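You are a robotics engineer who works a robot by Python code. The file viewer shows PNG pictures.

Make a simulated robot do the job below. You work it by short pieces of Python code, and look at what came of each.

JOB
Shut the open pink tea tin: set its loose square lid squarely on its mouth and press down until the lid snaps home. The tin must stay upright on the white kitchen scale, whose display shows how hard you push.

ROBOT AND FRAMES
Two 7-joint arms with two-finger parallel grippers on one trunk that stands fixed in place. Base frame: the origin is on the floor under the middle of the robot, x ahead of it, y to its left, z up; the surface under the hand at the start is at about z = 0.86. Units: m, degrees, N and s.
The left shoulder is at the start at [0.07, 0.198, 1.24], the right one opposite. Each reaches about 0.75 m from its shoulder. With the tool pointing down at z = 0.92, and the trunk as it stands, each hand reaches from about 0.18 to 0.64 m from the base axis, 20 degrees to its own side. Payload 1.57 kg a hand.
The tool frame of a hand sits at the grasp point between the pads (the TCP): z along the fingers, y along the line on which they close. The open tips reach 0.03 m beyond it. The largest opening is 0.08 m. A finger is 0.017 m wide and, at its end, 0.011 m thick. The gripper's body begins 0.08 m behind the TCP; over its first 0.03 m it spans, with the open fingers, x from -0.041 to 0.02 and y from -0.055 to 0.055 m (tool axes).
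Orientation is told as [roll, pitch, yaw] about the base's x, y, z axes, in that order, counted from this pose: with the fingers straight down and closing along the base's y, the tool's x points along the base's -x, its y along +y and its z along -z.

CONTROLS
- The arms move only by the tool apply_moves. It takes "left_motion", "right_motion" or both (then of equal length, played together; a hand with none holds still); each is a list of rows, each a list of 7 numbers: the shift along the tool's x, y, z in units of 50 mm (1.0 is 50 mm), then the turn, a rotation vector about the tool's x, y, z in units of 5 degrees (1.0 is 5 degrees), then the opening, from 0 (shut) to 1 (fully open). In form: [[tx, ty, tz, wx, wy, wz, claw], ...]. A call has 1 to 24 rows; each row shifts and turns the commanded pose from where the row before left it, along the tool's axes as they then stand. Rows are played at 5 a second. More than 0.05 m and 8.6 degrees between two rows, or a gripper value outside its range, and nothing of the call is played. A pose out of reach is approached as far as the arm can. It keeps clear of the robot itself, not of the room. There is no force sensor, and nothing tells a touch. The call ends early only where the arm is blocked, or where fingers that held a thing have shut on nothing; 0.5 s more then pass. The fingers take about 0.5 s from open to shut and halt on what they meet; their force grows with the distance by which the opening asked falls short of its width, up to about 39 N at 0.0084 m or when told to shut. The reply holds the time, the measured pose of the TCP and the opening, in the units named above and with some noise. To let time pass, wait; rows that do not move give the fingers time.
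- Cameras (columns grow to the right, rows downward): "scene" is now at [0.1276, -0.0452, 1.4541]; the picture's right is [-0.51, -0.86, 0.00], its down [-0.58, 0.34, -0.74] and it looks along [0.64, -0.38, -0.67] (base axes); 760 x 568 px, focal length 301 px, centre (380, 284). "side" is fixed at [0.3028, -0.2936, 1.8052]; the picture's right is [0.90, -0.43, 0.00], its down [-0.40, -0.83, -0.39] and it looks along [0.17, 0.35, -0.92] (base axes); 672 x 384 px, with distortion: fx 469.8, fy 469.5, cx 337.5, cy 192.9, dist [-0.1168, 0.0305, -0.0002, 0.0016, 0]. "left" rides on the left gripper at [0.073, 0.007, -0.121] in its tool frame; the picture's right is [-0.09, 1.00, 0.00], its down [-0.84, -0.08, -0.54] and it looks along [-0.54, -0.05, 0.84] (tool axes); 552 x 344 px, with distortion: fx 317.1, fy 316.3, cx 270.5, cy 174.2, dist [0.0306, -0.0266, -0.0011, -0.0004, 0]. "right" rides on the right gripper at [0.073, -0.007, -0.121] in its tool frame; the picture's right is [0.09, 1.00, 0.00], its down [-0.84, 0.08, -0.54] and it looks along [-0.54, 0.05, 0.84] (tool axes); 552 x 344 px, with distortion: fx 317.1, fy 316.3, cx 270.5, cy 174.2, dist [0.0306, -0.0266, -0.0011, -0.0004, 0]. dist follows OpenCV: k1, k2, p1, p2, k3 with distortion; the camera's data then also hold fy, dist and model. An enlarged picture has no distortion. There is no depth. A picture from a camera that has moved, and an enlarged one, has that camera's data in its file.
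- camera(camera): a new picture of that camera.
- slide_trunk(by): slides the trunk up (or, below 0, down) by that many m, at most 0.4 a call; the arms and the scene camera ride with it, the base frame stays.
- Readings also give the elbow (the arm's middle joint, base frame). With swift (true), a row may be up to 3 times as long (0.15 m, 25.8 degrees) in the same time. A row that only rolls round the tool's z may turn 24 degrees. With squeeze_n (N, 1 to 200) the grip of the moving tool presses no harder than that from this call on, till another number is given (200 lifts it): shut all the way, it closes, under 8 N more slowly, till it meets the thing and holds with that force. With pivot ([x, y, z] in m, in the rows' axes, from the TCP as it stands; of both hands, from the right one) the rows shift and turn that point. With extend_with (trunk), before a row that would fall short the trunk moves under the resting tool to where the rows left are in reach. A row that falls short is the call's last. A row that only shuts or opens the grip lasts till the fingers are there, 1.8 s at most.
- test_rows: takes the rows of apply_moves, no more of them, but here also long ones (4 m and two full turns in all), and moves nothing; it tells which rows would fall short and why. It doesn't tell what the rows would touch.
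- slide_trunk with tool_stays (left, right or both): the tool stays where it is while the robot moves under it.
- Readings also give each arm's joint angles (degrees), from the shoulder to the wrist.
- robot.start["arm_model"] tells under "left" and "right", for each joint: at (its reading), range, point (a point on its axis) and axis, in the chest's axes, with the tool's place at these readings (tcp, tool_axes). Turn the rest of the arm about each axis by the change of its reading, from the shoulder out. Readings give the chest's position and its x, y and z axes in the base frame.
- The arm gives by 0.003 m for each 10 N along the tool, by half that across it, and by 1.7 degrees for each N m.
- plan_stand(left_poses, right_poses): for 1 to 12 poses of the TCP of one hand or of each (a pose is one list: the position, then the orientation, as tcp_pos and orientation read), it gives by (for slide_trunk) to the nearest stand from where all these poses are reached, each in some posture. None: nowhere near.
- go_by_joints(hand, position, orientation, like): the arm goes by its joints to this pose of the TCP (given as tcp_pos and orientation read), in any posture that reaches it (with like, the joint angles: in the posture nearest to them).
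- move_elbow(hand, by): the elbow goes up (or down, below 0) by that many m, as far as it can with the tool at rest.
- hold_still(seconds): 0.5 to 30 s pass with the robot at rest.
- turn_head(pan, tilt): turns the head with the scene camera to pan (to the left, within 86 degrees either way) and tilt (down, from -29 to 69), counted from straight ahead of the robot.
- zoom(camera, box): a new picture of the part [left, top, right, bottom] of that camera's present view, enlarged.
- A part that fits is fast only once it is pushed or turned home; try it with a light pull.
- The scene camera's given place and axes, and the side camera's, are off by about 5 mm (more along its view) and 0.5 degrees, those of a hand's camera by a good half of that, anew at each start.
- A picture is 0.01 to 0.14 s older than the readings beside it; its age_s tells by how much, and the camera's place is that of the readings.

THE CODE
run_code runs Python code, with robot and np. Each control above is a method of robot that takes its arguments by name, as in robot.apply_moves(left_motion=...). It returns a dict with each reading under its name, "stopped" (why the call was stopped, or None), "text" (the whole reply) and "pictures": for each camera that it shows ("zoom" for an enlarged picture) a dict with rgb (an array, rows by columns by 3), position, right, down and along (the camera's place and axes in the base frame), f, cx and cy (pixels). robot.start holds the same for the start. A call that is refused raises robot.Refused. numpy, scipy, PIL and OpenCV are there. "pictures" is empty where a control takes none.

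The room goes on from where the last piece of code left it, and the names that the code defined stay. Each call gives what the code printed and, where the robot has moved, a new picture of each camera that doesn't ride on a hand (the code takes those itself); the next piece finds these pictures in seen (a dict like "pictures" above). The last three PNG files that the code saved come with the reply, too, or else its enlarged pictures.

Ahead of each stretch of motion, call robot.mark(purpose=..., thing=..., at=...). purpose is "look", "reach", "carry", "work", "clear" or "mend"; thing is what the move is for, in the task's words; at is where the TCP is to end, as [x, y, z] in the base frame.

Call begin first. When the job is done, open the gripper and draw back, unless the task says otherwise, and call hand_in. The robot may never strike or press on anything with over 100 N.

Request:
begin()

```text
The code runs in /workdir/runs/start0.
time: 0.0
left_tcp_pos: [0.4628, 0.0435, 1.224]
left_orientation: [0.0, 0.0, 0.1]
left_grip_width: 0.0799
left_joint angles: [124.2, 21.8, -94.9, 86.4, 121.2, -99.7, 66.0]
left_elbow: [0.2744, 0.2646, 1.3726]
right_tcp_pos: [0.3815, -0.3151, 1.2316]
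right_orientation: [0.0, 0.2, 0.0]
right_grip_width: 0.0798
right_joint angles: [-8.1, 121.5, 22.6, 90.4, -58.0, 101.0, -167.8]
right_elbow: [0.1173, -0.4035, 1.3733]
trunk travel left (down, up): [-0.813, 0.127]
chest position: [0.0032, -0.0001, 1.2397]
chest axes: [[1.0, 0.0, -0.0024], [0.0, 1.0, 0.001], [0.0024, -0.001, 1.0]]
head pan, tilt: [-30.6, 42.3]
at 0 s; pictures: scene, side
```

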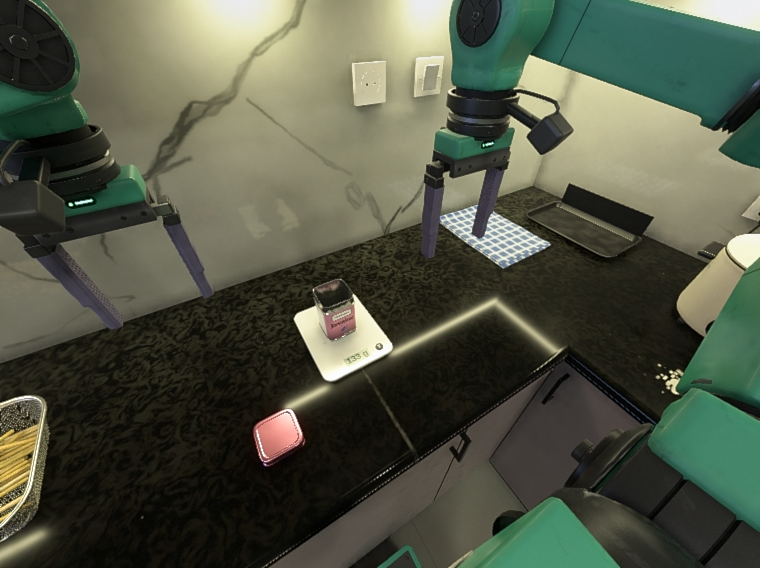

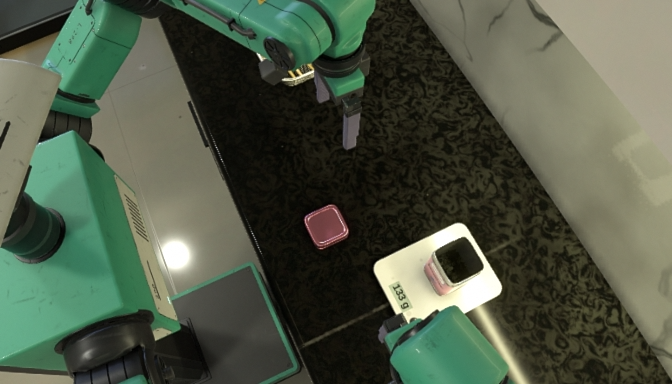

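```python
from PIL import Image
import cv2
print(robot.start.keys())
for k,v in robot.start['pictures'].items():
    print(k,{a:(b if a!='rgb' else b.shape) for a,b in v.items()})
Z={}
Z['s_lid']=robot.zoom(camera='scene',box=[230,395,335,475])['pictures']['zoom']
Z['s_tin']=robot.zoom(camera='scene',box=[275,265,410,385])['pictures']['zoom']
Z['d_lid']=robot.zoom(camera='side',box=[285,195,370,260])['pictures']['zoom']
Z['d_tin']=robot.zoom(camera='side',box=[400,215,510,315])['pictures']['zoom']
for k,v in Z.items():
    print(k,{a:(b if a!='rgb' else b.shape) for a,b in v.items()})
    Image.fromarray(v['rgb']).save(k+'.png')
```

```text
dict_keys(['stopped', 'text', 'time', 'left_tcp_pos', 'left_orientation', 'left_grip_width', 'left_joint angles', 'left_elbow', 'right_tcp_pos', 'right_orientation', 'right_grip_width', 'right_joint angles', 'right_elbow', 'trunk travel left (down, up)', 'chest position', 'chest axes', 'head pan, tilt', 'pictures', 'arm_model'])
scene {'position': array([ 0.1276, -0.0452,  1.4541]), 'right': array([-5.089e-01, -8.608e-01,  4.000e-04]), 'down': array([-0.5806,  0.3429, -0.7384]), 'along': array([ 0.6355, -0.376 , -0.6743]), 'f': 300.6, 'cx': 380.0, 'cy': 284.0, 'age_s': 0.098, 'rgb': (568, 760, 3)}
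right {'position': array([ 0.3099, -0.3211,  1.3531]), 'right': array([-0.0925,  0.9957,  0.0034]), 'down': array([0.8372, 0.0759, 0.5417]), 'along': array([ 0.5391,  0.053 , -0.8406]), 'f': 317.1, 'cx': 270.5, 'cy': 174.2, 'fy': 316.3, 'dist': array([ 0.0306, -0.0266, -0.0011, -0.0004,  0.    ]), 'model': 'radial', 'age_s': 0.124, 'rgb': (344, 552, 3)}
left {'position': array([0.3895, 0.0501, 1.3466]), 'right': array([0.0916, 0.9958, 0.0012]), 'down': array([ 0.8366, -0.0776,  0.5423]), 'along': array([ 0.5401, -0.0486, -0.8402]), 'f': 317.1, 'cx': 270.5, 'cy': 174.2, 'fy': 316.3, 'dist': array([ 0.0306, -0.0266, -0.0011, -0.0004,  0.    ]), 'model': 'radial', 'age_s': 0.128, 'rgb': (344, 552, 3)}
side {'position': array([ 0.3028, -0.2936,  1.8052]), 'right': array([ 0.9004, -0.435 ,  0.    ]), 'down': array([-0.4013, -0.8306, -0.386 ]), 'along': array([ 0.1679,  0.3476, -0.9225]), 'f': 469.8, 'cx': 337.5, 'cy': 192.9, 'fy': 469.5, 'dist': array([-0.1168,  0.0305, -0.0002,  0.0016,  0.    ]), 'model': 'radial', 'age_s': 0.104, 'rgb': (384, 672, 3)}
s_lid {'position': array([ 0.1276, -0.0452,  1.4541]), 'right': array([-5.089e-01, -8.608e-01,  4.000e-04]), 'down': array([-0.5806,  0.3429, -0.7384]), 'along': array([ 0.6355, -0.376 , -0.6743]), 'f': 2134.5, 'cx': 1072.2, 'cy': -788.1, 'age_s': 0.098, 'rgb': (568, 760, 3)}
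s_tin {'position': array([ 0.1276, -0.0452,  1.4541]), 'right': array([-5.089e-01, -8.608e-01,  4.000e-04]), 'down': array([-0.5806,  0.3429, -0.7384]), 'along': array([ 0.6355, -0.376 , -0.6743]), 'f': 1423.0, 'cx': 557.5, 'cy': 89.9, 'age_s': 0.098, 'rgb': (568, 760, 3)}
d_lid {'position': array([ 0.3028, -0.2936,  1.8052]), 'right': array([ 0.9004, -0.435 ,  0.    ]), 'down': array([-0.4013, -0.8306, -0.386 ]), 'along': array([ 0.1679,  0.3476, -0.9225]), 'f': 2763.2, 'cx': 395.2, 'cy': -12.5, 'age_s': 0.104, 'rgb': (384, 672, 3)}
d_tin {'position': array([ 0.3028, -0.2936,  1.8052]), 'right': array([ 0.9004, -0.435 ,  0.    ]), 'down': array([-0.4013, -0.8306, -0.386 ]), 'along': array([ 0.1679,  0.3476, -0.9225]), 'f': 1755.0, 'cx': -110.1, 'cy': -82.9, 'age_s': 0.104, 'rgb': (384, 672, 3)}
at 0 s; pictures: s_tin.png, d_lid.png, d_tin.png
```

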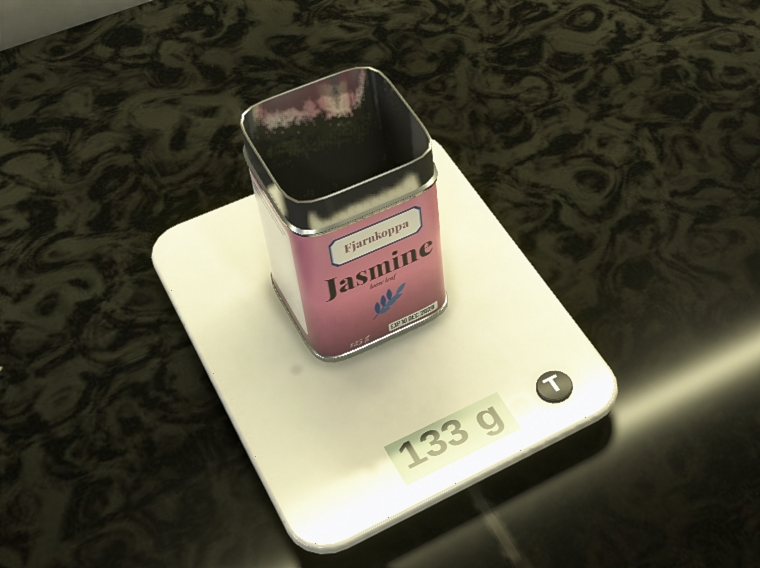

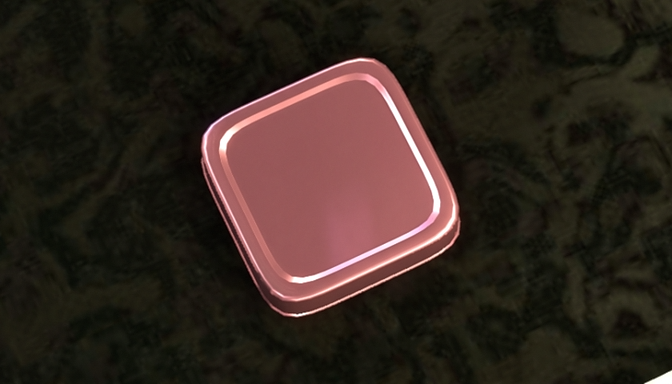

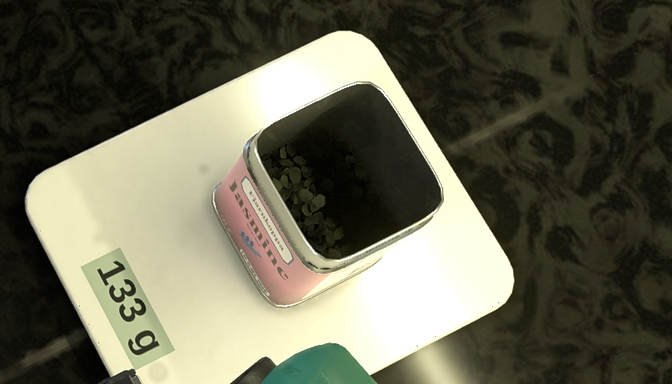

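```python
Image.fromarray(Z['s_lid']['rgb']).save('a.png')
Image.fromarray(robot.start['pictures']['left']['rgb']).save('b.png')
Image.fromarray(robot.start['pictures']['right']['rgb']).save('c.png')
print(robot.start['arm_model'])
```

```text
{'left': {'at': [124.17, 21.76, -94.9, 86.36, 121.19, -99.67, 66.03], 'range': [[-66.0, 170.0], [-23.0, 147.0], [-147.0, 147.0], [2.0, 144.0], [-164.0, 164.0], [-115.0, 115.0], [-172.0, 172.0]], 'point': [[0.067, 0.1348, 0.0003], [0.067, 0.1996, 0.0003], [0.1245, 0.2274, 0.0395], [0.2685, 0.2666, 0.1348], [0.3257, 0.1964, 0.1647], [0.456, 0.0454, 0.1982], [0.4562, 0.0453, 0.1432]], 'axis': [[0.0, -1.0, 0.001], [-0.5636, 0.0008, 0.826], [-0.7672, -0.3712, -0.5231], [0.5354, 0.0785, -0.8409], [-0.4012, 0.8998, -0.1715], [-0.9131, -0.4078, -0.0036], [-0.0047, 0.0017, 1.0]], 'slides': [False, False, False, False, False, False, False], 'tcp': [0.457, 0.045, -0.0118], 'tool_axes': [[-1.0, -0.0017, -0.0047], [-0.0017, 1.0, -0.0017], [0.0047, -0.0017, -1.0]]}, 'right': {'at': [-8.06, 121.51, 22.63, 90.44, -58.02, 100.96, -167.79], 'range': [[-66.0, 170.0], [-23.0, 147.0], [-147.0, 147.0], [2.0, 144.0], [-164.0, 164.0], [-115.0, 115.0], [-172.0, 172.0]], 'point': [[0.067, -0.1323, 0.0006], [0.067, -0.1971, 0.0007], [0.0724, -0.261, 0.0395], [0.1116, -0.4044, 0.1357], [0.2013, -0.4091, 0.1678], [0.3751, -0.3126, 0.2053], [0.3753, -0.3126, 0.1503]], 'axis': [[0.0, -1.0, 0.001], [-0.9905, 0.0001, 0.1377], [0.072, -0.852, 0.5186], [-0.2727, 0.4833, 0.8319], [0.9588, 0.2079, 0.1935], [-0.2118, 0.9773, -0.0006], [0.0036, 0.0001, -1.0]], 'slides': [False, False, False, False, False, False, False], 'tcp': [0.3759, -0.3126, -0.0047], 'tool_axes': [[-1.0, -0.0002, -0.0036], [-0.0002, 1.0, 0.0001], [0.0036, 0.0001, -1.0]]}}
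at 0 s; pictures: a.png, b.png, c.png
```

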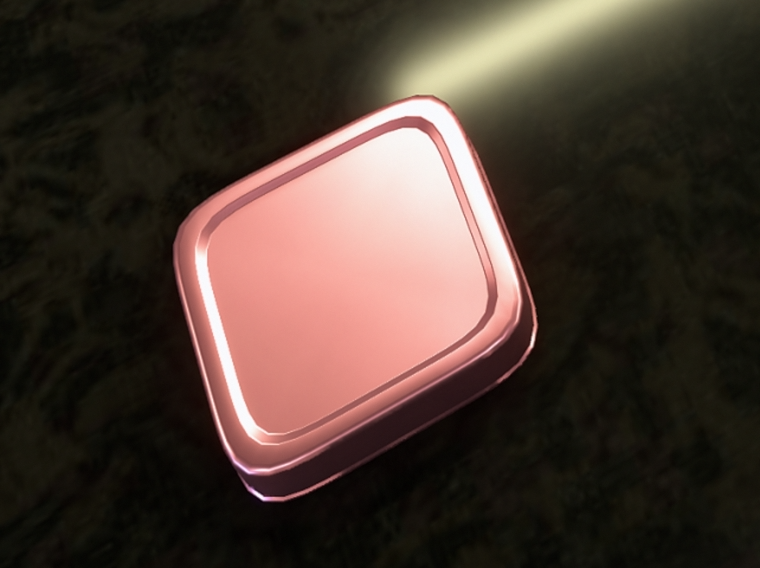

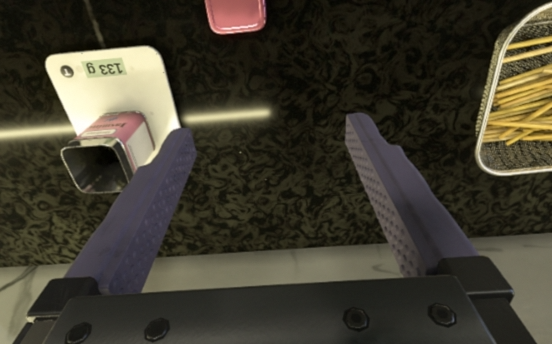

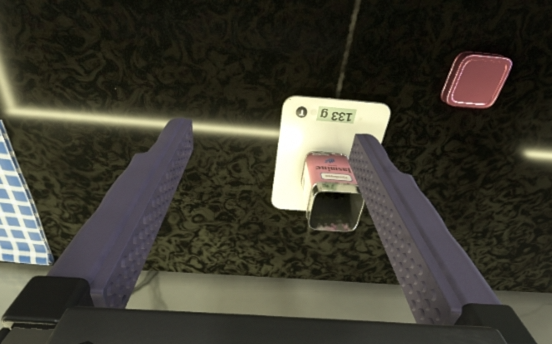

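```python
Z['r_tin']=robot.zoom(camera='right',box=[265,145,405,240])['pictures']['zoom']
Z['r_lid']=robot.zoom(camera='right',box=[425,45,530,115])['pictures']['zoom']
Z['l_tin']=robot.zoom(camera='left',box=[40,105,180,200])['pictures']['zoom']
Z['l_lid']=robot.zoom(camera='left',box=[190,0,285,58])['pictures']['zoom']
for k in ['r_tin','r_lid','l_tin']:
    v=Z[k]
    print(k,{a:(b if a!='rgb' else b.shape) for a,b in v.items()})
    Image.fromarray(v['rgb']).resize((1104,688),Image.LANCZOS).save(k+'.png')
```

```text
r_tin {'position': array([ 0.3099, -0.3211,  1.3531]), 'right': array([-0.0925,  0.9957,  0.0034]), 'down': array([0.8372, 0.0759, 0.5417]), 'along': array([ 0.5391,  0.053 , -0.8406]), 'f': 1155.3, 'cx': 41.8, 'cy': 106.4, 'age_s': 0.124, 'rgb': (347, 552, 3)}
r_lid {'position': array([ 0.3099, -0.3211,  1.3531]), 'right': array([-0.0925,  0.9957,  0.0034]), 'down': array([0.8372, 0.0759, 0.5417]), 'along': array([ 0.5391,  0.053 , -0.8406]), 'f': 1576.5, 'cx': -745.8, 'cy': 637.9, 'age_s': 0.124, 'rgb': (347, 552, 3)}
l_tin {'position': array([0.3895, 0.0501, 1.3466]), 'right': array([0.0916, 0.9958, 0.0012]), 'down': array([ 0.8366, -0.0776,  0.5423]), 'along': array([ 0.5401, -0.0486, -0.8402]), 'f': 1158.3, 'cx': 857.5, 'cy': 252.2, 'age_s': 0.128, 'rgb': (347, 552, 3)}
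at 0 s; pictures: r_tin.png, r_lid.png, l_tin.png
```

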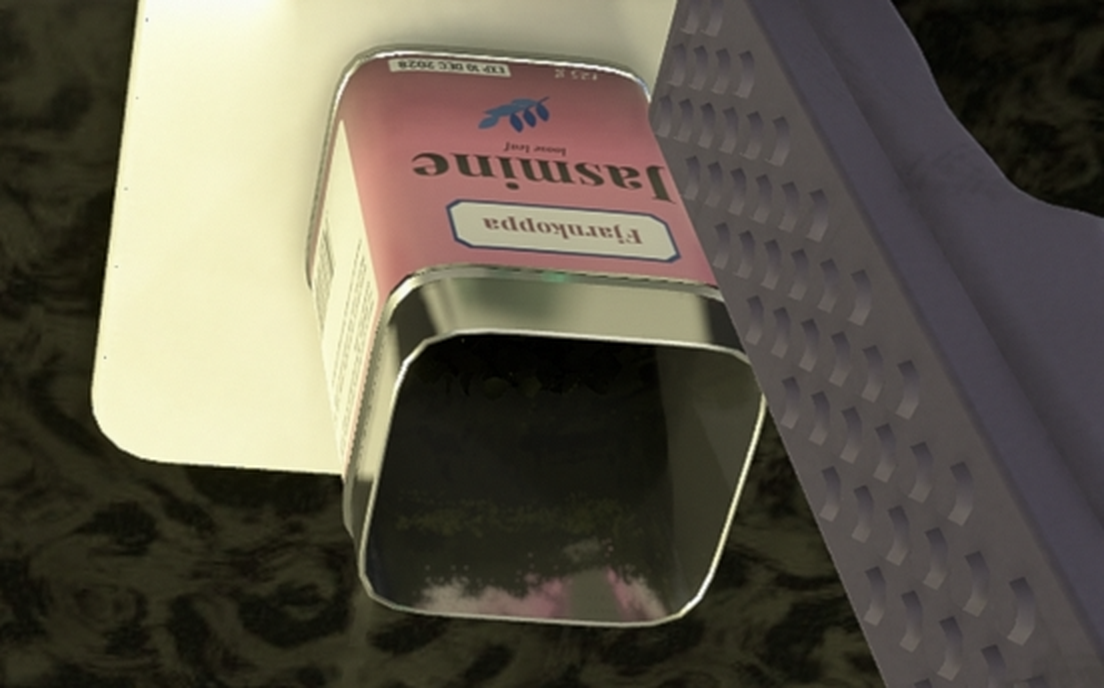

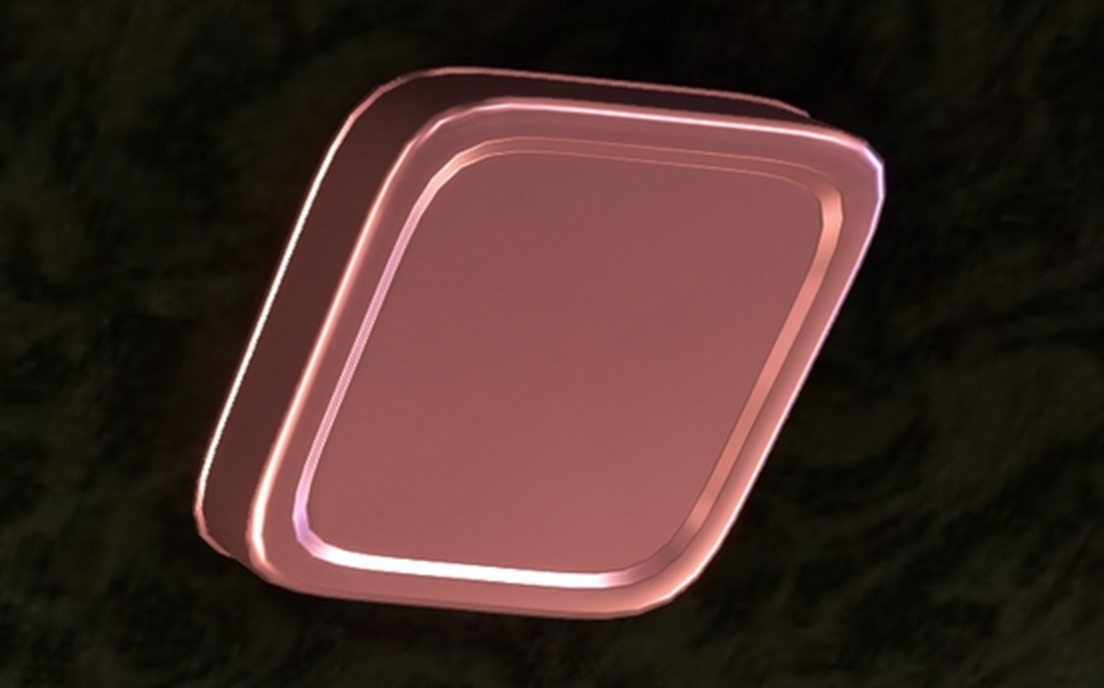

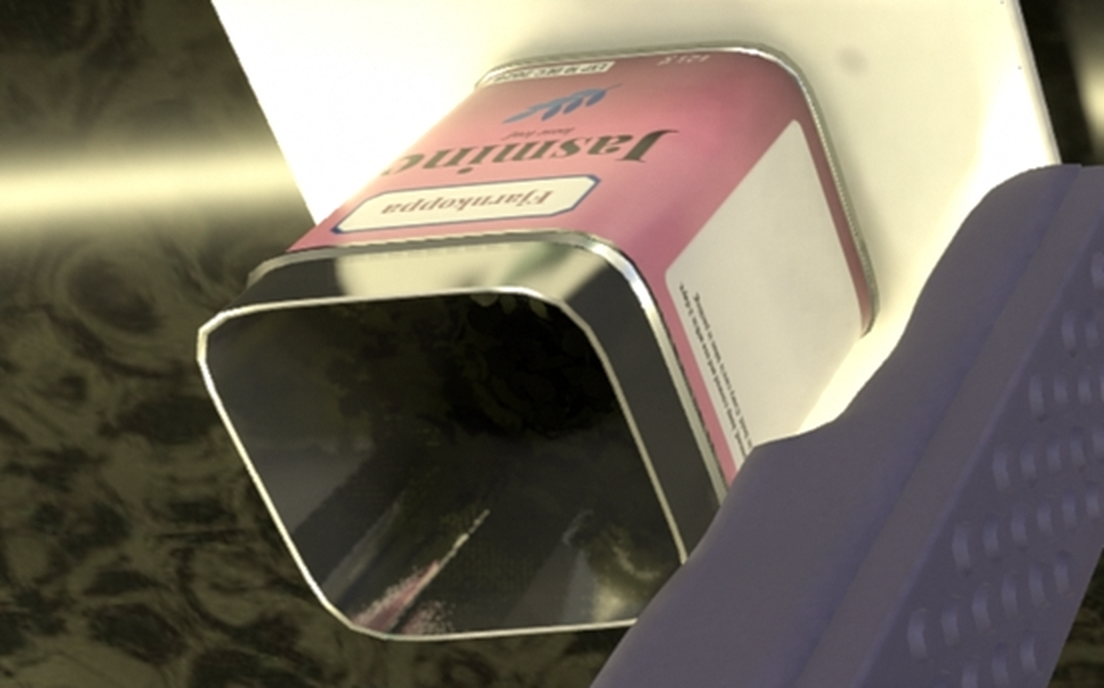

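```python
from scipy.optimize import least_squares
from scipy.spatial.transform import Rotation as Rot
def ray(c,uv):
    uv=np.atleast_2d(np.array(uv,float))
    if 'dist' in c:
        K=np.array([[c['f'],0,c['cx']],[0,c['fy'],c['cy']],[0,0,1]])
        n=cv2.undistortPoints(uv.reshape(-1,1,2),K,np.array(c['dist'])).reshape(-1,2)
    else:
        n=(uv-[c['cx'],c['cy']])/c['f']
    return n[:,:1]*c['right']+n[:,1:]*c['down']+c['along']
def onz(c,uv,z):
    d=ray(c,uv); t=(z-c['position'][2])/d[:,2]
    return c['position']+d*t[:,None]
def proj(c,P):
    P=np.atleast_2d(P)-c['position']
    x=P@c['right'];y=P@c['down'];z=P@c['along']
    if 'dist' in c:
        K=np.array([[c['f'],0,c['cx']],[0,c['fy'],c['cy']],[0,0,1]])
        return cv2.projectPoints(np.c_[x,y,z],np.zeros(3),np.zeros(3),K,np.array(c['dist']))[0].reshape(-1,2)
    return np.c_[x/z*c['f']+c['cx'],y/z*c['f']+c['cy']]
def sdf(P,cx,cy,yaw,h,r):
    a=np.radians(yaw);d=P[:,:2]-[cx,cy]
    q=np.abs(np.c_[d[:,0]*np.cos(a)+d[:,1]*np.sin(a),-d[:,0]*np.sin(a)+d[:,1]*np.cos(a)])-(h-r)
    return np.linalg.norm(np.maximum(q,0),axis=1)+np.minimum(q.max(1),0)-r
def rsq(cx,cy,z,yaw,h,r,n=12):
    pts=[]
    for k,(sx,sy) in enumerate([(1,1),(-1,1),(-1,-1),(1,-1)]):
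        for t in np.linspace(0,90,n):
            a=np.radians(t+90*k)
            pts.append([sx*(h-r)+r*np.cos(a),sy*(h-r)+r*np.sin(a)])
    pts=np.array(pts);a=np.radians(yaw)
    R=np.array([[np.cos(a),-np.sin(a)],[np.sin(a),np.cos(a)]])
    p=pts@R.T+[cx,cy]
    return np.c_[p,np.full(len(p),z)]
sc=np.array([2,688/347])
rim={'s_tin':np.array([(242,118),(247,110),(260,102),(305,85),(350,69),(368,67),(381,73),(405,103),(427,133),(431,144),(426,154),(413,162),(360,183),(313,200),(296,201),(283,194),(262,161),(243,129)],float),
'd_tin':np.array([(257,147),(260,133),(270,123),(310,103),(350,85),(365,82),(379,88),(410,136),(439,184),(442,198),(438,210),(427,220),(385,240),(343,259),(328,259),(316,252),(288,206),(260,160)],float),
'r_tin':np.array([(405,362),(428,341),(470,332),(580,338),(700,346),(741,354),(762,410),(732,500),(700,596),(680,616),(640,624),(520,618),(410,611),(375,598),(362,571),(370,515),(385,440)],float)/sc,
'l_tin':np.array([(201,334),(222,316),(265,304),(380,297),(490,289),(535,292),(566,308),(592,335),(640,445),(682,555),(625,624),(500,633),(400,637),(360,631),(325,606),(265,485),(202,362)],float)/sc}
def fit(obs,x0,ks=None):
    ks=ks or list(obs)
    f=lambda p:np.concatenate([sdf(onz(Z[k],obs[k],p[2]),p[0],p[1],p[3],p[4],p[5]) for k in ks])
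    s=least_squares(f,x0,x_scale=[.001,.001,.001,1,.001,.001])
    return s.x,np.sqrt(np.mean(s.fun**2))
np.set_printoptions(precision=4,suppress=True,linewidth=150)
x0=[.55,-.2,.98,0,.03,.01]
print(fit(rim,x0))
import itertools
for ks in itertools.combinations(rim,2): print(ks,fit(rim,x0,list(ks)))
# lid: inner panel edge
pan={'s_lid':np.array([(207,250),(212,232),(230,215),(310,171),(385,132),(408,127),(427,133),(438,150),(463,215),(487,278),(488,300),(479,318),(460,333),(380,380),(300,424),(275,433),(258,427),(246,408),(226,335)],float),
'd_lid':np.array([(226,153),(229,141),(239,131),(290,106),(340,82),(356,79),(370,84),(380,96),(407,145),(432,193),(434,206),(429,218),(418,227),(368,251),(318,274),(302,277),(289,273),(279,262),(252,212)],float),
'r_lid':np.array([(420,222),(440,185),(478,159),(525,152),(650,162),(770,176),(810,189),(823,215),(816,250),(755,378),(690,512),(660,550),(625,569),(585,573),(470,563),(350,550),(318,537),(307,510),(315,470),(368,345)],float)/sc}
x0=[.44,0,.88,0,.026,.01]
print(fit(pan,x0))
for ks in itertools.combinations(pan,2): print(ks,fit(pan,x0,list(ks)))
```

```text
(array([ 0.5916, -0.1977,  0.9936, -0.4217,  0.036 ,  0.012 ]), np.float64(0.0026194636846749325))
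('s_tin', 'd_tin') (array([ 0.5897, -0.1986,  0.9937, -0.6306,  0.036 ,  0.0136]), np.float64(0.0006449425656755372))
('s_tin', 'r_tin') (array([ 0.595 , -0.1981,  0.9921, -0.5825,  0.0363,  0.011 ]), np.float64(0.002727024575051817))
('s_tin', 'l_tin') (array([ 0.5916, -0.1985,  0.9911, -0.4882,  0.0362,  0.013 ]), np.float64(0.000955228921752042))
('d_tin', 'r_tin') (array([ 0.585 , -0.2015,  1.0084,  0.0008,  0.0349,  0.0127]), np.float64(0.0009677372927680779))
('d_tin', 'l_tin') (array([ 0.591 , -0.1983,  0.9904, -0.809 ,  0.0358,  0.0138]), np.float64(0.0004295297196526658))
('r_tin', 'l_tin') (array([ 0.5935, -0.1963,  0.9935, -0.607 ,  0.0359,  0.0086]), np.float64(0.0029669589953088696))
(array([ 0.421 ,  0.0033,  0.875 ,  0.6349,  0.0301, -0.0021]), np.float64(0.002584999003953075))
('s_lid', 'd_lid') (array([0.4203, 0.0036, 0.8687, 0.7098, 0.0307, 0.0104]), np.float64(0.0004944225800101546))
('s_lid', 'r_lid') (array([0.422 , 0.0047, 0.8735, 0.3997, 0.0304, 0.0032]), np.float64(0.002771432296236413))
('d_lid', 'r_lid') (array([ 0.4198, -0.0037,  0.8892,  0.2627,  0.0297,  0.0096]), np.float64(0.001462016451774674))
at 0 s; pictures: none, as the robot has not moved
```

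```python
def Rtool(o):
    return Rot.from_euler('xyz',o,degrees=True).as_matrix()@np.diag([-1.,1,-1])
def show(c,name,pts=None,lines=None,s=2):
    im=cv2.resize(c['rgb'],None,fx=s,fy=s,interpolation=cv2.INTER_CUBIC).copy()
    cols=[(0,255,0),(0,255,255),(255,255,0),(255,0,0),(0,128,255)]
    for i,L in enumerate(lines or []):
        uv=(proj(c,L))*s
        cv2.polylines(im,[np.round(uv*16).astype(np.int32)],True,cols[i%5],1,cv2.LINE_AA,4)
    if pts is not None:
        for u in proj(c,pts)*s:
            cv2.circle(im,(int(round(u[0])),int(round(u[1]))),3,(255,0,0),-1)
    Image.fromarray(im).save(name)
st=robot.start
p=np.array(st['right_tcp_pos']);R=Rtool(st['right_orientation'])
def tips(p,R,w):
    L=[]
    for s in(1,-1):
        L.append(np.array([[.0085,s*w/2,.03],[-.0085,s*w/2,.03],[-.0085,s*(w/2+.011),.03],[.0085,s*(w/2+.011),.03]])@R.T+p)
    return L
Z['r_f1']=robot.zoom(camera='right',box=[120,105,230,175])['pictures']['zoom']
Z['r_f2']=robot.zoom(camera='right',box=[320,120,430,190])['pictures']['zoom']
Z['s_f']=robot.zoom(camera='scene',box=[400,180,520,270])['pictures']['zoom']
show(Z['r_f1'],'a.png',lines=tips(p,R,.08));show(Z['r_f2'],'b.png',lines=tips(p,R,.08));show(Z['s_f'],'c.png',lines=tips(p,R,.08),s=1.5)
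print(robot.plan_stand(right_poses=[[.42,.003,.895,0,0,0],[.42,.003,.95,0,0,0],[.591,-.198,1.06,0,0,0],[.591,-.198,.99,0,0,0]]))
```

```text
{'stopped': None, 'text': 'by: None', 'by': None, 'pictures': {}}
at 0 s; pictures: scene, side, a.png, b.png, c.png
```

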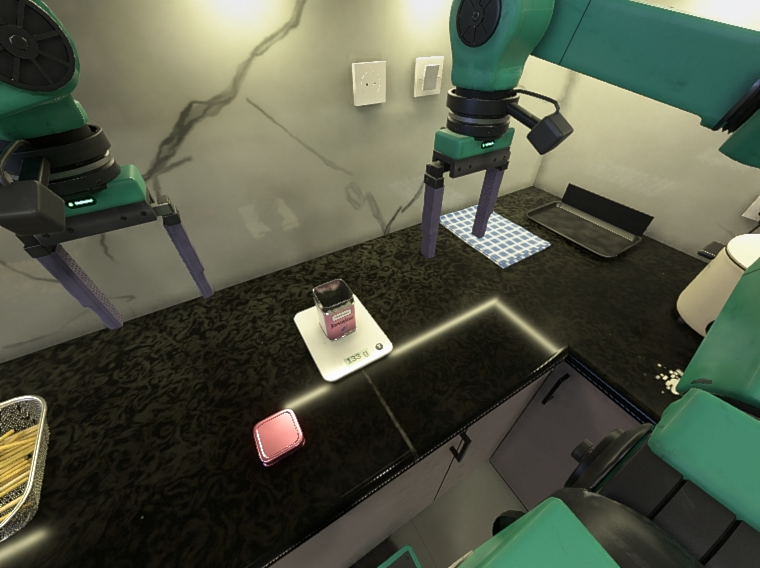

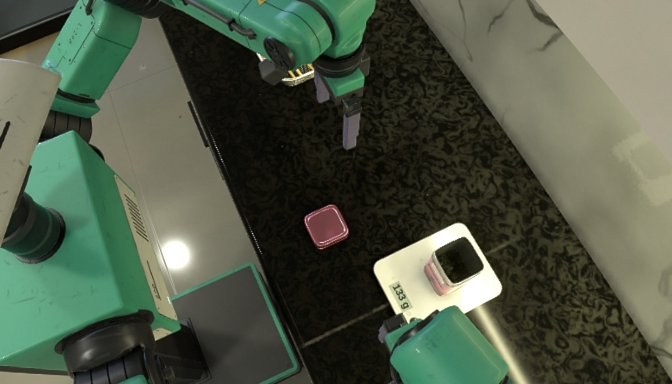

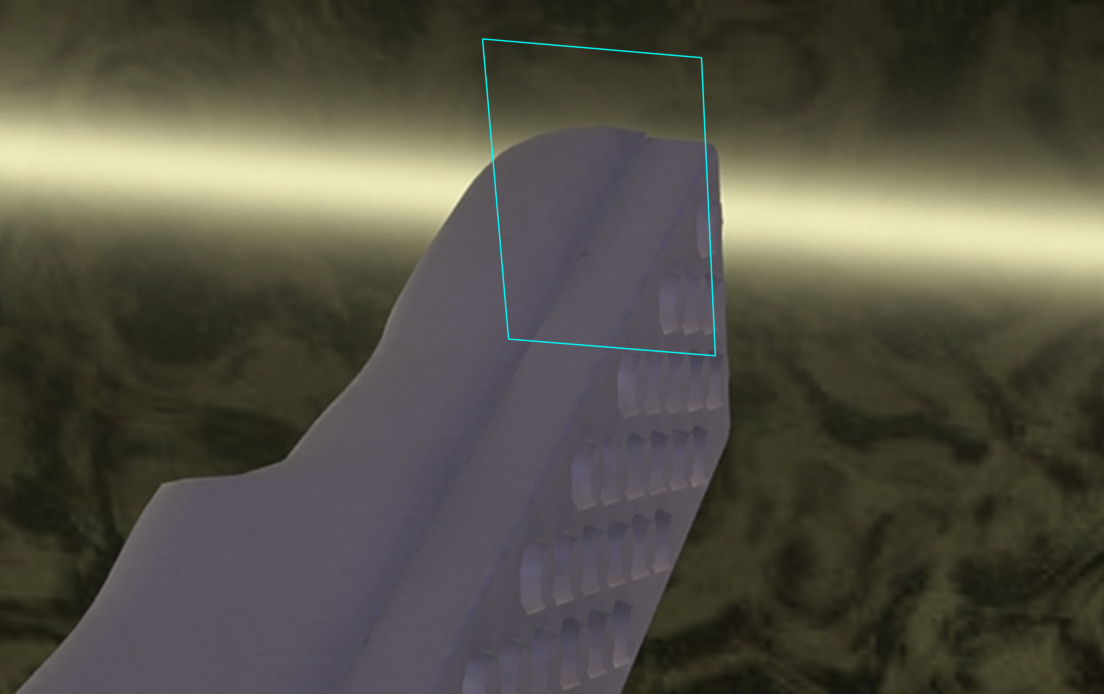

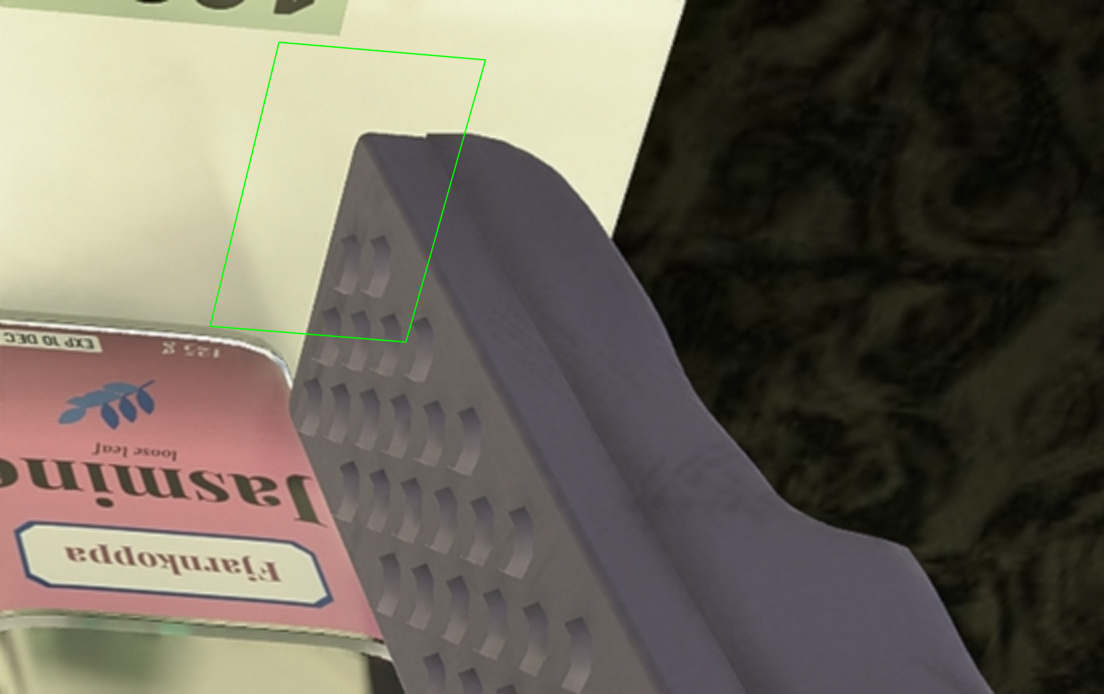

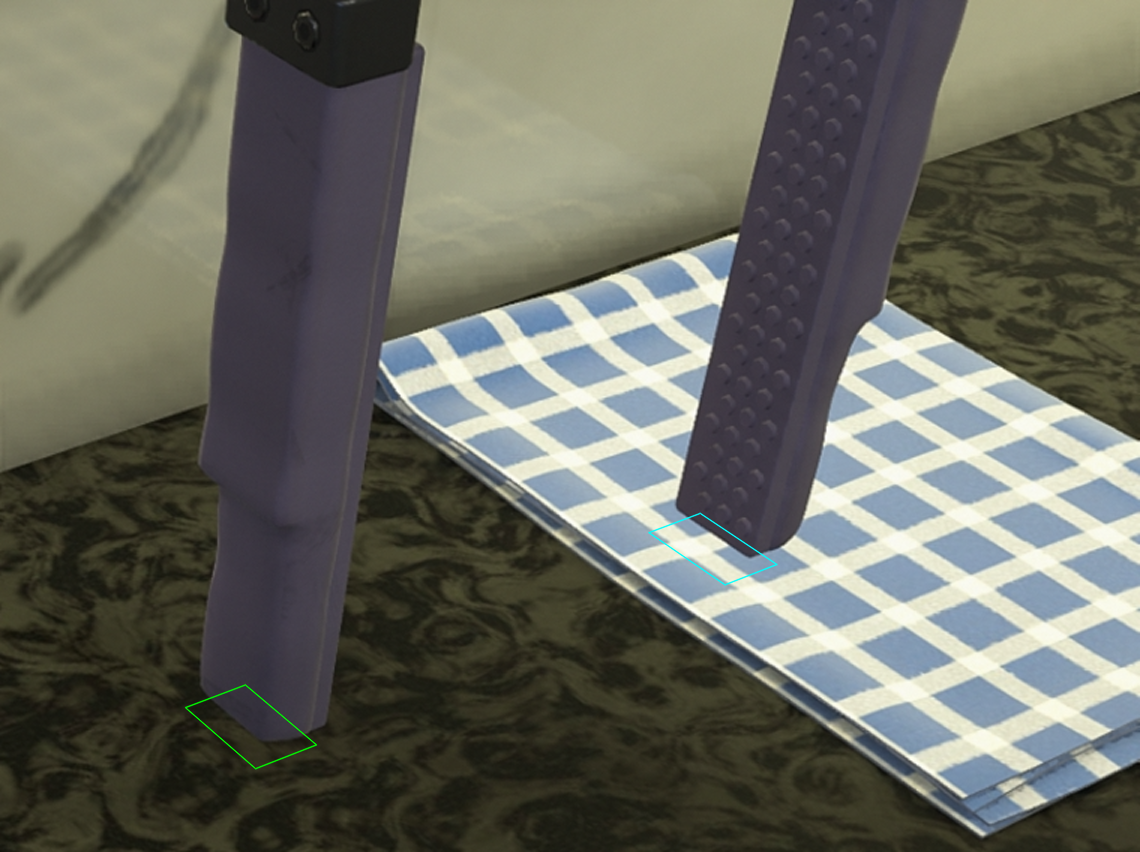

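```python
for P in [[.42,.003,.895,0,0,0],[.42,.003,.95,0,0,0],[.591,-.198,1.06,0,0,0],[.591,-.198,1.03,0,0,0],[.591,-.198,.99,0,0,0],[.42,.003,.895,0,0,90],[.591,-.198,1.03,0,0,90],[.42,.003,.895,0,0,-90],[.591,-.198,1.03,0,0,-90]]:
    print(P,'R',robot.plan_stand(right_poses=[P])['by'],'L',robot.plan_stand(left_poses=[P])['by'])
def rows_to(p0,R0,wps):
    rows=[];p=np.array(p0,float);R=R0.copy()
    for (q,Q,g) in wps:
        q=np.array(q,float)
        t=R.T@(q-p)/.05
        w=Rot.from_matrix(R.T@Q).as_rotvec(degrees=True)/5
        rows.append([*map(float,t),*map(float,w),float(g)]);p=q;R=Q
    return rows
R0=Rtool([0,0,0])
print(robot.test_rows(right_motion=rows_to(p,R,[([.42,-.1,1.0],R0,1),([.42,.003,.93],R0,1),([.42,.003,.895],R0,1),([.45,-.05,.98],R0,1),([.591,-.198,1.05],R0,1),([.591,-.198,1.0],R0,1)]))['text'])
print(robot.test_rows(right_motion=rows_to(p,R,[([.591,-.198,1.05],R0,1),([.591,-.198,1.0],R0,1)]))['text'])
```

```text
[0.42, 0.003, 0.895, 0, 0, 0] R 0.0 L 0.0
[0.42, 0.003, 0.95, 0, 0, 0] R 0.0 L 0.0
[0.591, -0.198, 1.06, 0, 0, 0] R None L None
[0.591, -0.198, 1.03, 0, 0, 0] R 0.0 L None
[0.591, -0.198, 0.99, 0, 0, 0] R None L None
[0.42, 0.003, 0.895, 0, 0, 90] R 0.0 L 0.0
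[0.591, -0.198, 1.03, 0, 0, 90] R 0.0 L None
[0.42, 0.003, 0.895, 0, 0, -90] R 0.0 L 0.0
[0.591, -0.198, 1.03, 0, 0, -90] R 0.0 L None
right hand would fall short: row 2, 3, 4, 5, 6 (row 2: joint 1, 2 at its end (1 is at the shoulder); short by 0.113 m and 0.0 degrees; another posture of the arm reaches the last pose; with extend_with the robot looks for a place from which the rows are in reach)
right hand would fall short: row 1, 2 (row 1: joint 1, 2 at its end (1 is at the shoulder); short by 0.057 m and 0.0 degrees; another posture of the arm reaches the last pose; with extend_with the robot looks for a place from which the rows are in reach)
at 0 s; pictures: scene, side
```

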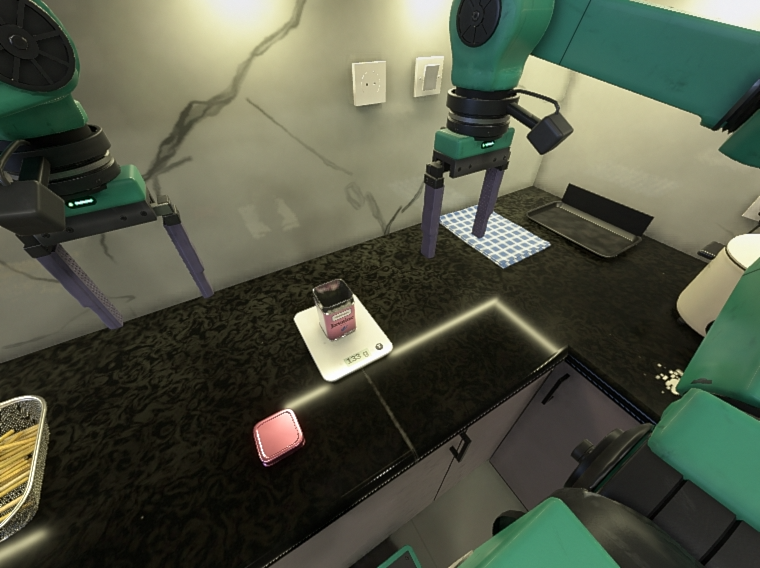

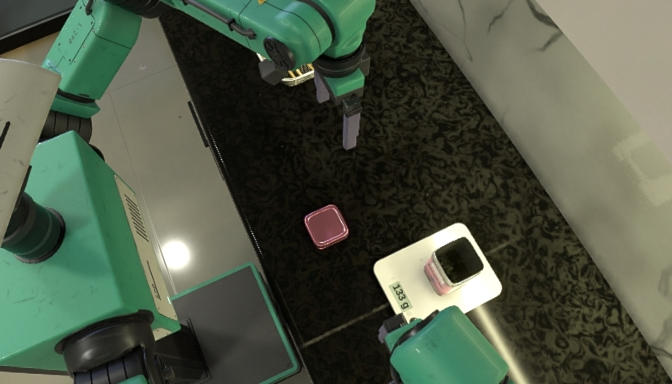

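```python
AM=st['arm_model'];Cp=np.array(st['chest position']);Ca=np.array(st['chest axes']).T
def fk(q,side='right',full=False):
    m=AM[side];Rr=np.eye(3);t=np.zeros(3);pts=[]
    for i in range(7):
        a=np.array(m['axis'][i]);a/=np.linalg.norm(a);pt=np.array(m['point'][i])
        pts.append(Ca@(Rr@pt+t)+Cp)
        Ri=Rot.from_rotvec(a*np.radians(q[i]-m['at'][i])).as_matrix()
        t=t+Rr@(pt-Ri@pt);Rr=Rr@Ri
    P=Ca@(Rr@np.array(m['tcp'])+t)+Cp;Q=Ca@Rr@np.array(m['tool_axes']).T
    return (P,Q,np.array(pts)) if full else (P,Q)
q0=np.array(st['right_joint angles']);print(fk(q0))
lo,hi=np.array(AM['right']['range']).T
def ik(P,Q,seed,w=1e-4,ez=None):
    def f(q):
        a,B,pts=fk(q,full=True)
        r=[(a-P)*10,Rot.from_matrix(B@Q.T).as_rotvec()*2,w*np.radians(q-seed)]
        if ez is not None:r.append([(pts[3][2]-ez)*1])
        return np.concatenate(r)
    s=least_squares(f,np.clip(seed,lo+1,hi-1),bounds=(lo,hi))
    return s.x,np.linalg.norm(s.fun[:6])
rng=np.random.default_rng(0)
for nm,P in[('lid',[.42,.003,.895]),('tin',[.591,-.198,1.02])]:
  for yaw in (0,):
    sols=[]
    for i in range(25):
        q,e=ik(np.array(P),Rtool([0,0,yaw]),rng.uniform(lo,hi))
        if e<2e-3:sols.append(q)
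    sols.sort(key=lambda q:(q[5]>0,fk(q,full=True)[2][3][2]))
    print(nm,yaw)
    for q in sols:print(np.round(q),fk(q,full=True)[2][3])
```

```text
(array([ 0.379 , -0.3129,  1.2335]), array([[-1.    ,  0.0004, -0.0004],
       [ 0.0004,  1.    ,  0.0016],
       [ 0.0004,  0.0016, -1.    ]]))
lid 0
[  16.  -22.  -29.   86.  -12. -111.   30.] [ 0.1549 -0.0904  1.0288]
[  16.  -23.  -28.   86.  -12. -111.   30.] [ 0.1545 -0.0892  1.0292]
[  37.   10.  -60.   97.   38. -106.   64.] [ 0.2308 -0.2168  1.0477]
[ 54.  19. -78. 100.  57. -94.  76.] [ 0.2718 -0.2541  1.1011]
[ 57.  20. -82. 100.  59. -92.  77.] [ 0.2777 -0.2575  1.1116]
[  97.   14. -123.  102.   90.  -58.   86.] [ 0.3185 -0.2335  1.2546]
[ 120.  -13. -147.   98.  133.  -32.   70.] [ 0.2903 -0.1259  1.3381]
[  65.   19.  -81.   77. -113.   85. -123.] [ 0.2944 -0.2528  1.1409]
[  82.   17. -105.   76.  -94.   71. -119.] [ 0.3131 -0.2463  1.198 ]
[  83.   17. -106.   76.  -92.   70. -119.] [ 0.3139 -0.2452  1.2017]
tin 0
[ 78.  24. -69.  59.  72. -98.  32.] [ 0.3055 -0.2762  1.2004]
[ 86.  26. -85.  60.  85. -91.  33.] [ 0.3059 -0.2835  1.2266]
[ 91.  26. -94.  60.  93. -87.  33.] [ 0.3062 -0.2837  1.2426]
[  94.  -21.  108.   30. -106.  -85.   -7.] [ 0.3125 -0.1309  1.2477]
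[ 103.   22. -119.   59.  113.  -77.   31.] [ 0.3072 -0.2691  1.2828]
[ 76. -23.  65.  59. 111.  99. 149.] [ 0.3057 -0.1227  1.1934]
[102. -23. 115.  59.  70.  78. 149.] [ 0.3073 -0.1226  1.2774]
[102. -23. 115.  59.  70.  78. 149.] [ 0.3073 -0.1226  1.2774]
[113. -10. 147.  53.  37.  69. 159.] [ 0.3089 -0.1702  1.3138]
at 0 s; pictures: none, as the robot has not moved
```

```python
for nm,seed in[('A',[80,24,-85,45,-95,90,-147]),('B',[86,26,-85,62,85,-91,33])]:
    for P in ([.591,-.198,1.0],[.591,-.198,1.02],[.591,-.198,1.06],[.60,-.198,1.02],[.605,-.198,1.02],[.61,-.198,1.02],[.62,-.198,1.02]):
        q,e=ik(np.array(P),R0,np.array(seed,float))
        print(nm,P,np.round(q),round(e,4),fk(q,full=True)[2][3])
for nm,seed in[('A',[65,19,-81,77,-113,85,-123]),('B',[54,19,-78,100,57,-94,76])]:
    q,e=ik(np.array([.42,-.02,.96]),R0,np.array(seed,float))
    print(nm,np.round(q),e)
    for s in np.linspace(0,1,11):
        P,Q,pts=fk(q0+(q-q0)*s,full=True);print('  ',P,Q[:,2],pts[3],pts[5])
```

```text
A [0.591, -0.198, 1.0] [  87.   22.  -91.   30.  -90.   86. -172.] 0.0109 [ 0.3116 -0.2659  1.2268]
A [0.591, -0.198, 1.02] [  89.   22.  -90.   30.  -90.   89. -172.] 0.0066 [ 0.3118 -0.2664  1.2356]
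A [0.591, -0.198, 1.06] [  93.   22.  -90.   30.  -90.   93. -172.] 0.0111 [ 0.3116 -0.266   1.2535]
A [0.6, -0.198, 1.02] [  89.   21.  -91.   28.  -90.   88. -172.] 0.0604 [ 0.3132 -0.2614  1.2361]
A [0.605, -0.198, 1.02] [  89.   21.  -91.   27.  -90.   87. -172.] 0.0907 [ 0.3139 -0.2587  1.2362]
A [0.61, -0.198, 1.02] [  89.   20.  -91.   27.  -90.   87. -172.] 0.1211 [ 0.3145 -0.2562  1.2364]
A [0.62, -0.198, 1.02] [  89.   19.  -91.   25.  -90.   85. -172.] 0.1827 [ 0.3156 -0.2516  1.2366]
B [0.591, -0.198, 1.0] [ 84.  26. -86.  59.  85. -89.  33.] 0.0 [ 0.3056 -0.2824  1.218 ]
B [0.591, -0.198, 1.02] [ 86.  26. -85.  60.  85. -91.  33.] 0.0 [ 0.3059 -0.2835  1.2264]
B [0.591, -0.198, 1.06] [ 90.  26. -83.  59.  87. -96.  33.] 0.0 [ 0.3067 -0.2823  1.2435]
B [0.6, -0.198, 1.02] [ 86.  23. -85.  53.  85. -91.  30.] 0.0 [ 0.3108 -0.2687  1.2276]
B [0.605, -0.198, 1.02] [ 87.  21. -85.  49.  85. -91.  28.] 0.0 [ 0.3136 -0.2589  1.2285]
B [0.61, -0.198, 1.02] [ 87.  18. -85.  44.  85. -91.  26.] 0.0 [ 0.3164 -0.247   1.2295]
B [0.62, -0.198, 1.02] [ 89.   6. -90.  23.  90. -89.  17.] 0.0056 [ 0.3215 -0.1976  1.2355]
A [  70.   25.  -77.   86. -108.   93. -122.] 2.035114065233883e-09
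   [ 0.379  -0.3129  1.2335] [-0.0004  0.0016 -1.    ] [ 0.1152 -0.4047  1.3746] [ 0.379  -0.3132  1.4435]
   [ 0.374  -0.3556  1.2009] [ 0.0155  0.0816 -0.9966] [ 0.0977 -0.4268  1.3386] [ 0.3707 -0.3727  1.4101]
   [ 0.3713 -0.3763  1.1565] [ 0.0139  0.1673 -0.9858] [ 0.0905 -0.4411  1.2974] [ 0.3684 -0.4114  1.3635]
   [ 0.3744 -0.3733  1.1072] [-0.005   0.2494 -0.9684] [ 0.0947 -0.4469  1.2548] [ 0.3754 -0.4256  1.3105]
   [ 0.3834 -0.3477  1.06  ] [-0.0397  0.3162 -0.9479] [ 0.1099 -0.4441  1.2148] [ 0.3917 -0.4141  1.259 ]
   [ 0.3961 -0.3035  1.0206] [-0.0854  0.3555 -0.9308] [ 0.1347 -0.4329  1.1809] [ 0.414  -0.3781  1.2161]
   [ 0.4086 -0.2465  0.992 ] [-0.1321  0.3575 -0.9245] [ 0.1665 -0.4137  1.156 ] [ 0.4363 -0.3216  1.1861]
   [ 0.4178 -0.1836  0.9741] [-0.1643  0.3175 -0.9339] [ 0.202  -0.3875  1.142 ] [ 0.4522 -0.2503  1.1703]
   [ 0.4218 -0.1215  0.9649] [-0.1633  0.2373 -0.9576] [ 0.2377 -0.3554  1.1395] [ 0.4561 -0.1713  1.166 ]
   [ 0.4216 -0.0658  0.961 ] [-0.112   0.1262 -0.9857] [ 0.2701 -0.3187  1.1479] [ 0.4451 -0.0922  1.168 ]
   [ 0.42 -0.02  0.96] [ 0. -0. -1.] [ 0.296  -0.2788  1.1657] [ 0.42 -0.02  1.17]
B [  58.   24.  -72.  109.   63. -102.   77.] 1.527380181239336e-09
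   [ 0.379  -0.3129  1.2335] [-0.0004  0.0016 -1.    ] [ 0.1152 -0.4047  1.3746] [ 0.379  -0.3132  1.4435]
   [ 0.4265 -0.2816  1.234 ] [ 0.27    0.3991 -0.8762] [ 0.0998 -0.4269  1.3379] [ 0.3698 -0.3654  1.4181]
   [ 0.477  -0.2677  1.2639] [ 0.5238  0.6454 -0.556 ] [ 0.093  -0.4412  1.2962] [ 0.3669 -0.4032  1.3807]
   [ 0.5255 -0.2837  1.2955] [ 0.7258  0.6618 -0.188 ] [ 0.0957 -0.4469  1.2529] [ 0.373  -0.4227  1.3351]
   [ 0.5711 -0.3177  1.2976] [0.8696 0.4909 0.053 ] [ 0.108  -0.444   1.2112] [ 0.3885 -0.4208  1.2865]
   [ 0.6127 -0.3384  1.2547] [0.9601 0.2719 0.065 ] [ 0.1288 -0.4326  1.1741] [ 0.4111 -0.3955  1.2411]
   [ 0.6417 -0.3161  1.1761] [ 0.9799  0.148  -0.134 ] [ 0.1561 -0.4132  1.1443] [ 0.4359 -0.3472  1.2043]
   [ 0.6416 -0.2437  1.0879] [ 0.8836  0.1661 -0.4378] [ 0.1876 -0.3866  1.1236] [ 0.456  -0.2786  1.1798]
   [ 0.5984 -0.1447  1.0155] [ 0.6416  0.2423 -0.7278] [ 0.2201 -0.3539  1.113 ] [ 0.4637 -0.1956  1.1683]
   [ 0.5159 -0.0596  0.9723] [ 0.3009  0.2223 -0.9274] [ 0.2509 -0.3166  1.1125] [ 0.4527 -0.1063  1.167 ]
   [ 0.42 -0.02  0.96] [ 0. -0. -1.] [ 0.2772 -0.276   1.1213] [ 0.42 -0.02  1.17]
at 0 s; pictures: none, as the robot has not moved
```

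```python
S=st['pictures']['scene']
print('wall',onz(S,[(100,333),(300,264),(440,217),(533,186)],.86))
print('edge',onz(S,[(270,565),(420,455),(565,350)],.86))
def path(q):
    P1=fk(q)[0];P0=fk(q0)[0];out=[]
    for s in np.linspace(0,1,21):
        P,Q,pts=fk(q0+(q-q0)*s,full=True)
        d=P1-P0;t=np.clip((P-P0)@d/(d@d),0,1)
        tip=P+Q[:,2]*.03
        out.append([np.linalg.norm(P-P0-t*d),np.linalg.norm(tip-[.591,-.198,.993]),tip[2],tip[0],tip[1]])
    o=np.array(out);return o[:,0].max(),o[:,1].min(),o[:,2].min(),o[:,3].max(),o[:,4].max()
for P in ([.42,-.2,1.10],[.42,-.15,1.08],[.45,-.15,1.08],[.45,-.2,1.12],[.48,-.18,1.10],[.42,-.12,1.04],[.45,-.12,1.04]):
  for ez in (1.14,1.2,1.26):
    q,e=ik(np.array(P),R0,np.array([70,35,-80,109,80,-100,60.]),ez=ez)
    print(P,ez,np.round(q),round(e,4),np.round(path(q),3))
```

```text
wall [[ 0.886   0.3148  0.86  ]
 [ 0.8968 -0.2065  0.86  ]
 [ 0.9009 -0.7729  0.86  ]
 [ 0.9032 -1.3145  0.86  ]]
edge [[ 0.249   0.0678  0.86  ]
 [ 0.2565 -0.2056  0.86  ]
 [ 0.266  -0.6353  0.86  ]]
[0.42, -0.2, 1.1] 1.14 [  65.   55.  -48.  123.   89. -115.   62.] 0.0076 [ 0.268  0.13   1.07   0.624 -0.2  ]
[0.42, -0.2, 1.1] 1.2 [  69.   57.  -53.  122.   91. -113.   62.] 0.0 [ 0.268  0.13   1.07   0.625 -0.2  ]
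[0.42, -0.2, 1.1] 1.26 [ 97.  62. -83. 122. 100. -99.  61.] 0.0 [ 0.261  0.131  1.07   0.63  -0.199]
[0.42, -0.15, 1.08] 1.14 [  64.   46.  -51.  123.   84. -115.   69.] 0.0049 [ 0.255  0.106  1.05   0.639 -0.15 ]
[0.42, -0.15, 1.08] 1.2 [  73.   50.  -62.  123.   89. -109.   69.] 0.0 [ 0.254  0.113  1.05   0.64  -0.15 ]
[0.42, -0.15, 1.08] 1.26 [ 96.  54. -86. 122.  98. -95.  69.] 0.0 [ 0.251  0.126  1.05   0.643 -0.142]
[0.45, -0.15, 1.08] 1.14 [  66.   42.  -53.  114.   81. -115.   64.] 0.0051 [ 0.266  0.087  1.05   0.652 -0.15 ]
[0.45, -0.15, 1.08] 1.2 [  74.   46.  -63.  114.   86. -109.   65.] 0.0 [ 0.265  0.092  1.05   0.656 -0.15 ]
[0.45, -0.15, 1.08] 1.26 [ 96.  50. -87. 114.  97. -95.  65.] 0.0 [ 0.261  0.106  1.05   0.662 -0.146]
[0.45, -0.2, 1.12] 1.14 [  74.   51.  -54.  113.   90. -115.   59.] 0.0106 [ 0.286  0.131  1.089  0.639 -0.2  ]
[0.45, -0.2, 1.12] 1.2 [  75.   51.  -55.  113.   90. -115.   59.] 0.0014 [ 0.287  0.131  1.09   0.64  -0.2  ]
[0.45, -0.2, 1.12] 1.26 [  95.   56.  -78.  113.   99. -103.   58.] 0.0 [ 0.28   0.132  1.09   0.647 -0.2  ]
[0.48, -0.18, 1.1] 1.14 [  71.   42.  -54.  105.   82. -115.   56.] 0.008 [ 0.29   0.097  1.07   0.659 -0.18 ]
[0.48, -0.18, 1.1] 1.2 [  74.   44.  -57.  105.   84. -113.   56.] 0.0 [ 0.289  0.098  1.07   0.66  -0.18 ]
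[0.48, -0.18, 1.1] 1.26 [  95.   49.  -83.  105.   96. -100.   57.] 0.0 [ 0.282  0.102  1.07   0.672 -0.18 ]
[0.42, -0.12, 1.04] 1.14 [  57.   40.  -53.  122.   74. -114.   70.] 0.0 [ 0.242  0.064  1.01   0.647 -0.12 ]
[0.42, -0.12, 1.04] 1.2 [  75.   47.  -73.  122.   85. -101.   73.] 0.0 [ 0.241  0.088  1.01   0.649 -0.12 ]
[0.42, -0.12, 1.04] 1.26 [ 97.  49. -95. 122.  94. -88.  73.] 0.0 [ 0.245  0.124  1.01   0.649 -0.105]
[0.45, -0.12, 1.04] 1.14 [  58.   35.  -53.  113.   71. -114.   65.] 0.0 [ 0.258  0.052  1.01   0.66  -0.12 ]
[0.45, -0.12, 1.04] 1.2 [  76.   43.  -73.  114.   84. -101.   68.] 0.0 [ 0.256  0.075  1.01   0.665 -0.12 ]
[0.45, -0.12, 1.04] 1.26 [ 97.  45. -95. 114.  94. -88.  68.] 0.0 [ 0.256  0.108  1.01   0.669 -0.109]
at 0 s; pictures: none, as the robot has not moved
```

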